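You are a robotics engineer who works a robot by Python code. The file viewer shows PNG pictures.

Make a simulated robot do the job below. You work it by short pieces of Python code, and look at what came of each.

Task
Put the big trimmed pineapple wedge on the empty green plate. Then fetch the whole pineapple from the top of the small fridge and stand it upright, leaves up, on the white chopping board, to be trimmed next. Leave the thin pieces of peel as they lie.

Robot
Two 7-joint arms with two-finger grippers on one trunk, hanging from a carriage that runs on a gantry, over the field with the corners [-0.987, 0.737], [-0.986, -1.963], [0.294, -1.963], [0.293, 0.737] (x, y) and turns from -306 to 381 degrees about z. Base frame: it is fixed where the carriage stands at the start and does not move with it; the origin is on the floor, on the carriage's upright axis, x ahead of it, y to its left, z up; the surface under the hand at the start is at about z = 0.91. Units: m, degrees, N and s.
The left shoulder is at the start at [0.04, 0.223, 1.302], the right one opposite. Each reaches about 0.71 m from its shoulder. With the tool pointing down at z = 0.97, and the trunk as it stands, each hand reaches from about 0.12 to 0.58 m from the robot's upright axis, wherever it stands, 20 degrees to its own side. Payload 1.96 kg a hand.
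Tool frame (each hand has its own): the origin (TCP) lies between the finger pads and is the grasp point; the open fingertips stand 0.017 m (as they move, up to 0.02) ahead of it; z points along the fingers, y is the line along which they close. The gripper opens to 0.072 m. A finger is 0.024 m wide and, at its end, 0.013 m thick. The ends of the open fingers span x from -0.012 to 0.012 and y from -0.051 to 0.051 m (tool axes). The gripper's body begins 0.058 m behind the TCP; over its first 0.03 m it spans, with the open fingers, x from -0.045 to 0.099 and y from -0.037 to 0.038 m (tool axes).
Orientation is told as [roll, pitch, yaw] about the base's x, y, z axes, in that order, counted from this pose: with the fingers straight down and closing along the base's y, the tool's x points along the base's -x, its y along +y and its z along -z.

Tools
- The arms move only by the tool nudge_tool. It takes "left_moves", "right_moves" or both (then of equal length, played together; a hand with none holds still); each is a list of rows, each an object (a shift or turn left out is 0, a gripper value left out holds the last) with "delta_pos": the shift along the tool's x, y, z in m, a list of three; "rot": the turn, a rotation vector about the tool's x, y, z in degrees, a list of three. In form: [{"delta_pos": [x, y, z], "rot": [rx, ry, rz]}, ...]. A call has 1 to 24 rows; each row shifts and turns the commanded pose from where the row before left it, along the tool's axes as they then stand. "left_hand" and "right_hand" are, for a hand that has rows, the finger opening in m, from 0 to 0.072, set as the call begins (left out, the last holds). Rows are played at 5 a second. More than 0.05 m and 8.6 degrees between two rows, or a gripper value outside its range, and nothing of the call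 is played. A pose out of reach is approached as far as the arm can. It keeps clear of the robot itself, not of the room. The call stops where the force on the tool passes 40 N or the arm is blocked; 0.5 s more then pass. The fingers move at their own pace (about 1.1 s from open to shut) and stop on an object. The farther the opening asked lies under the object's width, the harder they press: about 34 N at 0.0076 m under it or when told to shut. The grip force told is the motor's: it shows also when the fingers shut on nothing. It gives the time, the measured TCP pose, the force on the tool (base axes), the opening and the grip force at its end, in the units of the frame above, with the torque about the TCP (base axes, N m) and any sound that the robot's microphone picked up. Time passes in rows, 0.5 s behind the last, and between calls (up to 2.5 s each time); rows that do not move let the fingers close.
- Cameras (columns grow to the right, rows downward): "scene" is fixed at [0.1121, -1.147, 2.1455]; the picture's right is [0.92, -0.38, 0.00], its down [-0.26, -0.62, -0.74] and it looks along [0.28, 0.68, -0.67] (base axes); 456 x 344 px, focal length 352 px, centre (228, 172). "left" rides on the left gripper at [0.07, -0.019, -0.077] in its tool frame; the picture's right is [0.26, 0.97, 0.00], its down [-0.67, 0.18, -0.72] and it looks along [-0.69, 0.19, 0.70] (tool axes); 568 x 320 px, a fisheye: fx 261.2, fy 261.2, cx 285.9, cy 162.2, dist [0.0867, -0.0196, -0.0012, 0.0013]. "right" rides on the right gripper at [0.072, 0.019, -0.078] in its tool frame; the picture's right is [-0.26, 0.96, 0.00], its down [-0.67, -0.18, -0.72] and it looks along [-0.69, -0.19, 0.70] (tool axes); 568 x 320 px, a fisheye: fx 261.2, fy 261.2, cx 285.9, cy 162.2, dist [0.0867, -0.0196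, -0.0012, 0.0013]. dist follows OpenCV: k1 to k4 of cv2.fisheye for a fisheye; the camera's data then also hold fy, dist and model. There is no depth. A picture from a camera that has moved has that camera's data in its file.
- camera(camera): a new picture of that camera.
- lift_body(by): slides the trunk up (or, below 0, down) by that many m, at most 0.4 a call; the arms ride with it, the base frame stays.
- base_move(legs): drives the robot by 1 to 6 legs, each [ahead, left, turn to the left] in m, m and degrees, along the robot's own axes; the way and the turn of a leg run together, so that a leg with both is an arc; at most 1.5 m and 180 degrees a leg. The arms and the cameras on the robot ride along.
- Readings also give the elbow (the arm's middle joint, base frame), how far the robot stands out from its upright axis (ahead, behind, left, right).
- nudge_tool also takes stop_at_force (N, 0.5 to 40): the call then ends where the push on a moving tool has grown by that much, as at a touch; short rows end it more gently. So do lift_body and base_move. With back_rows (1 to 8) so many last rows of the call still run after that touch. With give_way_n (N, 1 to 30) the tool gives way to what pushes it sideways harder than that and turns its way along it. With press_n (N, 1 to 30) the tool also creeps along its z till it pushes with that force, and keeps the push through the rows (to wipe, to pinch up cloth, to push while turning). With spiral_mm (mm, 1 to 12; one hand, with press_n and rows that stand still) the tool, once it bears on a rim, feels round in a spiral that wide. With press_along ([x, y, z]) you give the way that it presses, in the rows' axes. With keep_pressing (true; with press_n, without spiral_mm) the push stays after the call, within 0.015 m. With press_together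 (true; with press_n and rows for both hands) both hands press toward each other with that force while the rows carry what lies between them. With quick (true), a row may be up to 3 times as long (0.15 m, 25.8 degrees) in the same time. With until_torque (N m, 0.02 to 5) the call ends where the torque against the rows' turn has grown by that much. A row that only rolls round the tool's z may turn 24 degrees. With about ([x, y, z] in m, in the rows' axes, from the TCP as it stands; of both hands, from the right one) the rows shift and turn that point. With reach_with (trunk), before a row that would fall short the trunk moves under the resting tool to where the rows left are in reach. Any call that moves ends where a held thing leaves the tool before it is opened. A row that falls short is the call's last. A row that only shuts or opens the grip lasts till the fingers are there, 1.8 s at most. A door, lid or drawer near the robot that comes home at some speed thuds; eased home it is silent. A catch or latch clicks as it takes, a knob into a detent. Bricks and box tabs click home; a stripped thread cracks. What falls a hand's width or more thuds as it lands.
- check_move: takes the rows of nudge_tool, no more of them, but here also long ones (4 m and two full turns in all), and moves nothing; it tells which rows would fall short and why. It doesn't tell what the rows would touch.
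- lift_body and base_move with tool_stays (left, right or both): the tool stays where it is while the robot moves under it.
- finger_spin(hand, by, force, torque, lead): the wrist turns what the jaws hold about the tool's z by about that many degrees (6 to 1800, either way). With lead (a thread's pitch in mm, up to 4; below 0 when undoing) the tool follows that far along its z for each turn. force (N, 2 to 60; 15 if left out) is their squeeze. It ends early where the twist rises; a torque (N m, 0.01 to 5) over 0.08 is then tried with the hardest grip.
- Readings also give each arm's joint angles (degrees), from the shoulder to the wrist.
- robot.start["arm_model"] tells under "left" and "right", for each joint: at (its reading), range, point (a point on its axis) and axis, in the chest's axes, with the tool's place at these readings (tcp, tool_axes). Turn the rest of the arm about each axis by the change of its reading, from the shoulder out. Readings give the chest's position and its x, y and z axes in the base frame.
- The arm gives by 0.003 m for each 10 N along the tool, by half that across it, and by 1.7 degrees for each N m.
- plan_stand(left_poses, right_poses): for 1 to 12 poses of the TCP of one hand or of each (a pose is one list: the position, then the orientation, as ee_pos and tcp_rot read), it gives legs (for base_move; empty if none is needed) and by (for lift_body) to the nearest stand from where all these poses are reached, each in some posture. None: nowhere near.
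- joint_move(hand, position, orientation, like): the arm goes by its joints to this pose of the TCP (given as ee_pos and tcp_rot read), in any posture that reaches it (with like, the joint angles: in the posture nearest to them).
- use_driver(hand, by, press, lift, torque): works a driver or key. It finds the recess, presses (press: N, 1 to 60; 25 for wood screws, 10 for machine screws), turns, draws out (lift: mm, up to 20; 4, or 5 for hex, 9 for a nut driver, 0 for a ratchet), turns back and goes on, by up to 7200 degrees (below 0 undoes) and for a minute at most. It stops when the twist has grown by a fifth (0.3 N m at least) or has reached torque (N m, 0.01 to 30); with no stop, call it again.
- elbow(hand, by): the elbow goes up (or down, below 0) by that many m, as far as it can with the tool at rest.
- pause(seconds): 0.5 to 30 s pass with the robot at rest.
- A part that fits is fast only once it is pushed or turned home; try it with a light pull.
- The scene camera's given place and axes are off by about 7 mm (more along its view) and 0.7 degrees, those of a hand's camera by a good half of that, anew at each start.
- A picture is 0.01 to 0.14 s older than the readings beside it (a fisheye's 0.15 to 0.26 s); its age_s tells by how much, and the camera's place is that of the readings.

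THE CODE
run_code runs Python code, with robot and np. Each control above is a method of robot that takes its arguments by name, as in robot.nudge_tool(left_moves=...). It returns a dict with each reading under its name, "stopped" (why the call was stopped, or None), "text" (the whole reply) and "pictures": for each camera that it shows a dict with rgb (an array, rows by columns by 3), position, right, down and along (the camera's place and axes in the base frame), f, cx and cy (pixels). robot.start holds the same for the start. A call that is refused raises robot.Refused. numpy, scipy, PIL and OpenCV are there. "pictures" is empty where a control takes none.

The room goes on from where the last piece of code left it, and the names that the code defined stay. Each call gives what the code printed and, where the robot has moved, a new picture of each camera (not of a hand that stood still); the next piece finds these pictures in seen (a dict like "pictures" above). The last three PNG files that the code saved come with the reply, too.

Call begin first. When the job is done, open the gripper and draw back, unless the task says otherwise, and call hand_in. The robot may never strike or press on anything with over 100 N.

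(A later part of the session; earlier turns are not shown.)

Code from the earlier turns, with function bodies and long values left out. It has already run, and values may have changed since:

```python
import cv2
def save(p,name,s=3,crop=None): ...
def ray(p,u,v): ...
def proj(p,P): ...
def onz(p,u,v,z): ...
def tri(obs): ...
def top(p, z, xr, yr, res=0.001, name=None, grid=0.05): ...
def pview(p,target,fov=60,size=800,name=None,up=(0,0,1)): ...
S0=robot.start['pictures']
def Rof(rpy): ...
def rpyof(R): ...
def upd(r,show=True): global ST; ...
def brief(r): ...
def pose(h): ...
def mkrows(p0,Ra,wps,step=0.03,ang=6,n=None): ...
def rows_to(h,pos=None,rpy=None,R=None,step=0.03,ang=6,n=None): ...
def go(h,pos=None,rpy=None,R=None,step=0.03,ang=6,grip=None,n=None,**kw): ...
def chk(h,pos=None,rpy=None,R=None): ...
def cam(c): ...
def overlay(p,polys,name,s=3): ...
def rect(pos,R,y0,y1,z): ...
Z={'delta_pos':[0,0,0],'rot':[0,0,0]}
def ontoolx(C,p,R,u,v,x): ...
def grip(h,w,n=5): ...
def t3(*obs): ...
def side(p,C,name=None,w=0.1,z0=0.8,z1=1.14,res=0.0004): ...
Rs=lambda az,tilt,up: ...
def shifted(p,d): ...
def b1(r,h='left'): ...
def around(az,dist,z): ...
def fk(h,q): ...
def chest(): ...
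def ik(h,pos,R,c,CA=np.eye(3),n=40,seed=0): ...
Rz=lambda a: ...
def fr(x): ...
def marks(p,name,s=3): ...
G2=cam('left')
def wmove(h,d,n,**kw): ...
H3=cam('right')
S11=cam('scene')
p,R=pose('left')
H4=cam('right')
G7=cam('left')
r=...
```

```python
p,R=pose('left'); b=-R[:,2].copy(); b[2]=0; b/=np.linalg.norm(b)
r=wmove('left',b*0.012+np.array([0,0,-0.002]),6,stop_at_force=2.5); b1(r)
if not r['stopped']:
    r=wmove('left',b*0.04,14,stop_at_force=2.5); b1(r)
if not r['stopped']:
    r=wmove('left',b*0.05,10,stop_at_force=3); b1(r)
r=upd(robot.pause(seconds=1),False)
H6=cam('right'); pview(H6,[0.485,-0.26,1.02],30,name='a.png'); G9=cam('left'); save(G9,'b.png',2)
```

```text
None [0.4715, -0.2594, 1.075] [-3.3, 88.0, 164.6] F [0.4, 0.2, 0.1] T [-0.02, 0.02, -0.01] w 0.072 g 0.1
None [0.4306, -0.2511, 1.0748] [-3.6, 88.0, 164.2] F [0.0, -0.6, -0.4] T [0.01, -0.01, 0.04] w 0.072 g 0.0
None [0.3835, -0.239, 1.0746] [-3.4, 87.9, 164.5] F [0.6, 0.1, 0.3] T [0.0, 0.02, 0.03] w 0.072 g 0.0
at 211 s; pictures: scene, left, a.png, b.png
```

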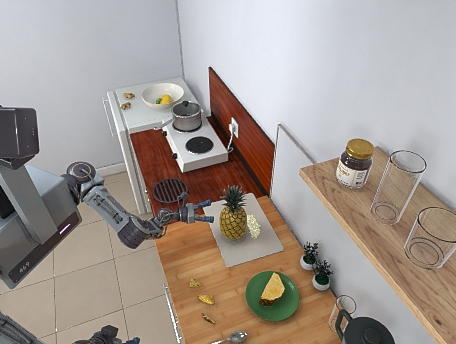

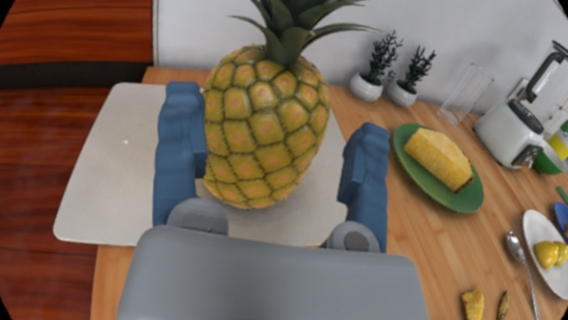

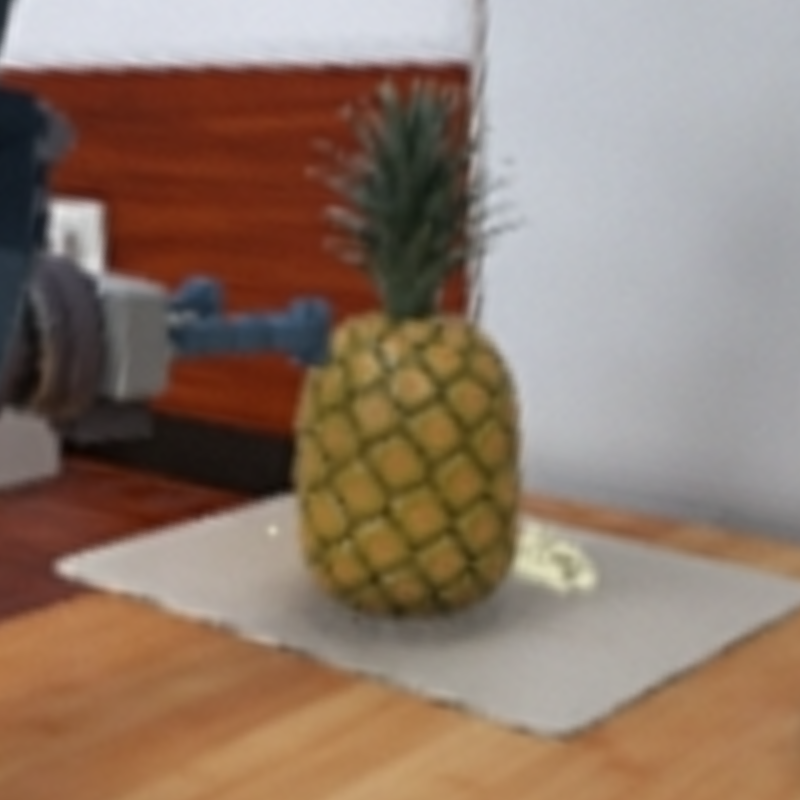

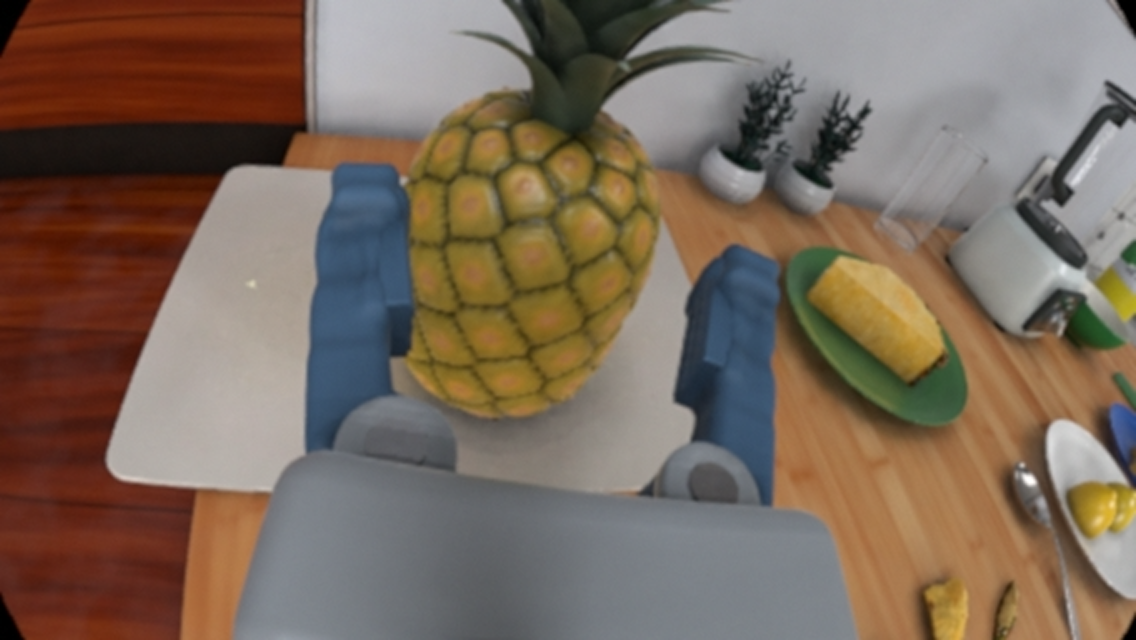

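```python
r=upd(robot.base_move(legs=[[-0.10,-0.11,0]]))
r=upd(robot.lift_body(by=0.12))
r=upd(robot.pause(seconds=3),False)
SF=cam('scene'); save(SF,'a.png')
bl=lambda p: cv2.GaussianBlur(p['rgb'],(3,3),0).astype(int)
save(np.clip(np.abs(bl(SF)-bl(S0['scene']))*3,0,255).astype(np.uint8),'b.png')
HF=cam('right'); pview(HF,[0.48,-0.42,0.98],50,name='c.png')
```

```text
stopped: None | t 212.1 | base [-0.3744, -0.2716, -47.1] chest [-0.3786, -0.2706, 1.3234]
  left [0.2342, -0.2401, 1.0755] [-3.3, 88.0, 164.7] F [-1.2, -0.4, -1.3] T [-0.02, -0.03, 0.02] w 0.072 g 0.1 elb [-0.0638, -0.3469, 1.2075] q [67.3, -14.1, -40.8, 101.7, 79.1, 40.2, -49.3]
  right [-0.1671, -0.6607, 1.1613] [0.0, -38.3, 48.6] F [-1.0, 0.2, 0.9] T [-0.01, 0.0, 0.03] w 0.0719 g 0.1 elb [-0.4024, -0.6367, 1.4725] q [131.5, 9.8, 1.7, 92.8, -39.8, -39.3, -75.8]
stopped: None | t 214.0 | base [-0.3749, -0.2716, -47.1] chest [-0.3775, -0.2702, 1.4437]
  left [0.2322, -0.2402, 1.1944] [-2.8, 88.2, 165.3] F [-0.8, 0.0, 0.0] T [0.05, 0.01, -0.01] w 0.072 g 0.0 elb [-0.0668, -0.3478, 1.3257] q [67.1, -14.0, -40.6, 101.3, 79.2, 40.1, -49.5]
  right [-0.1675, -0.6604, 1.2794] [-0.1, -38.3, 48.6] F [0.2, 0.5, -0.2] T [-0.02, 0.04, 0.0] w 0.0719 g 0.0 elb [-0.3995, -0.6396, 1.5902] q [131.3, 9.8, 1.6, 92.8, -39.8, -39.2, -76.0]
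at 217 s; pictures: scene, right, left, a.png, b.png, c.png
```

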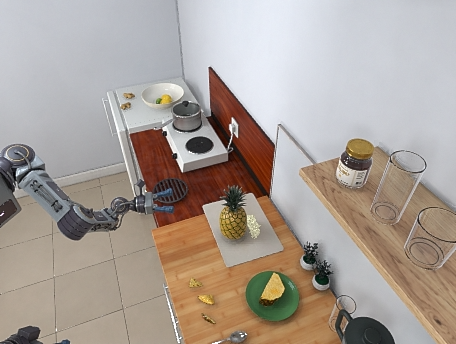

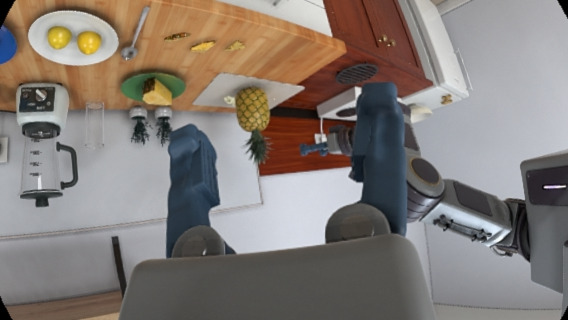

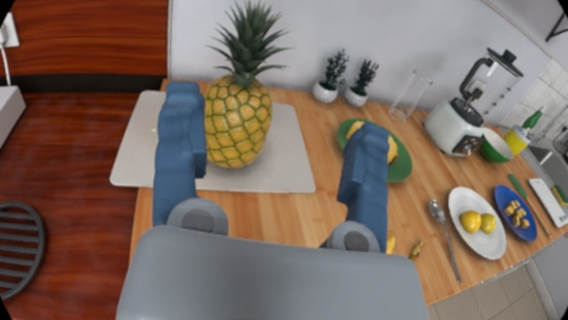

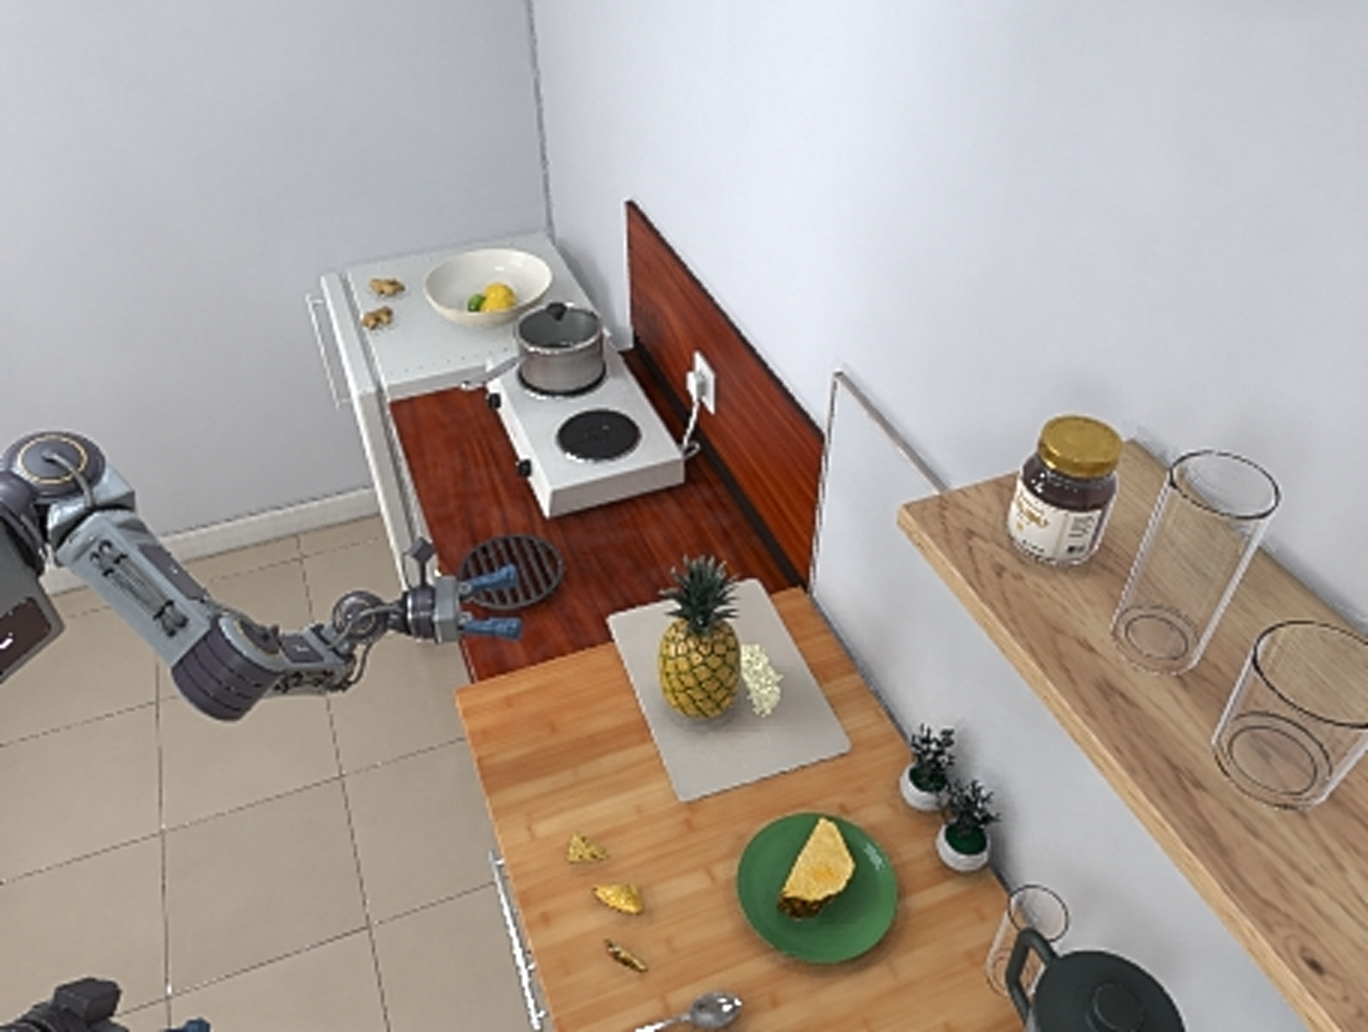

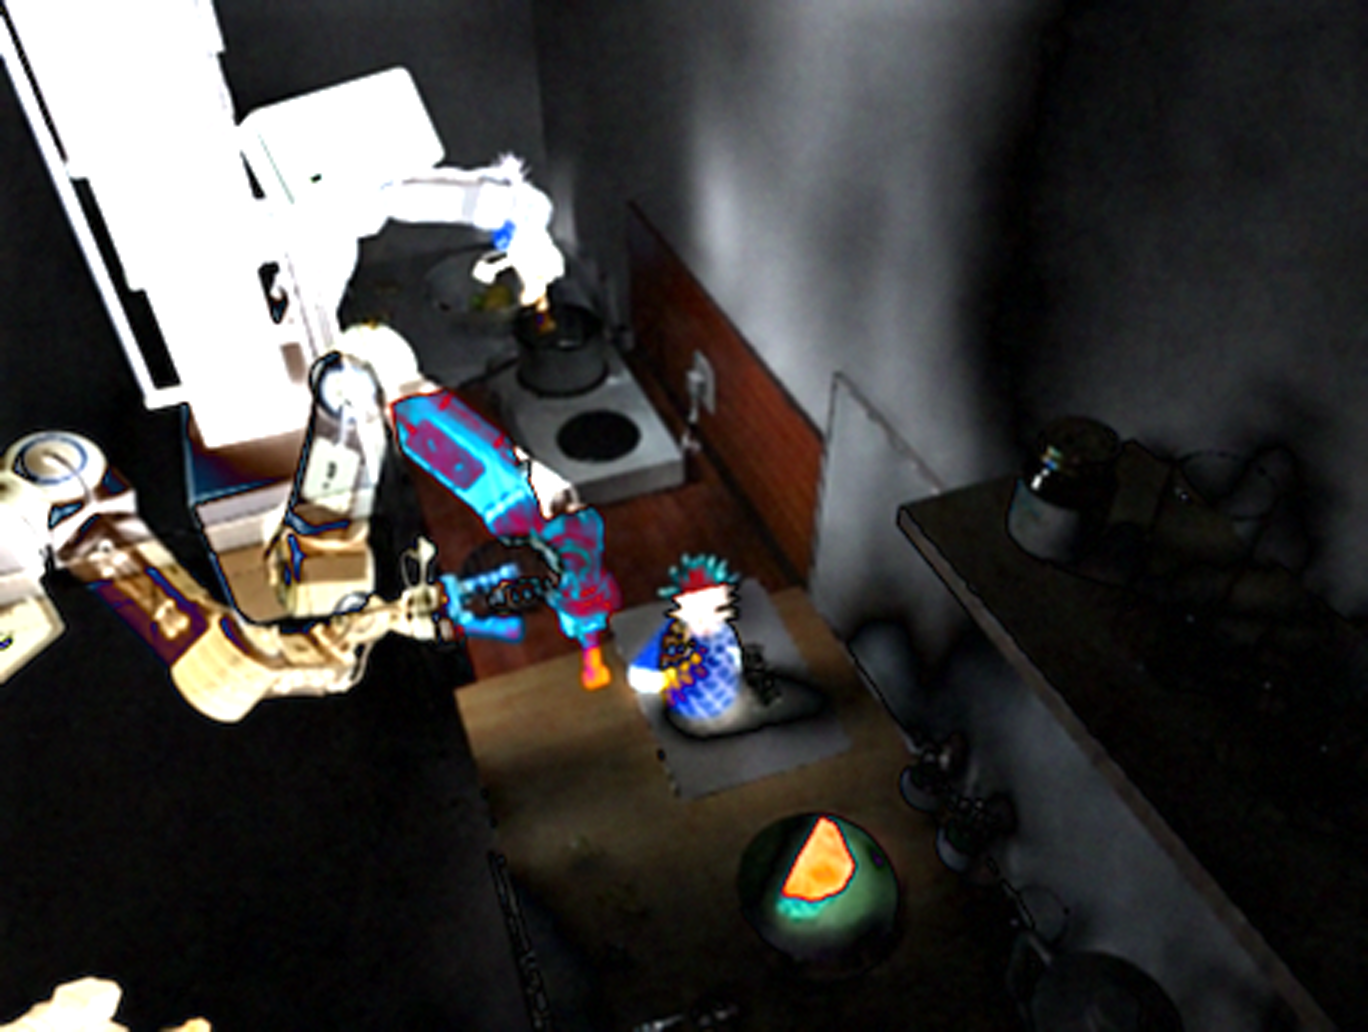

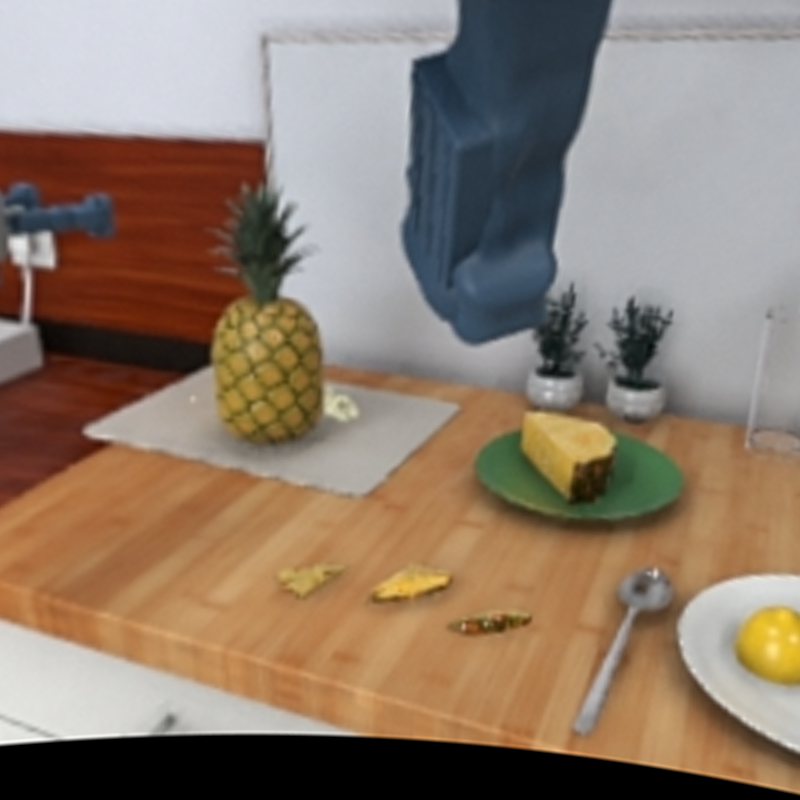

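Request:
hand_in()

```text
Handed in.
```

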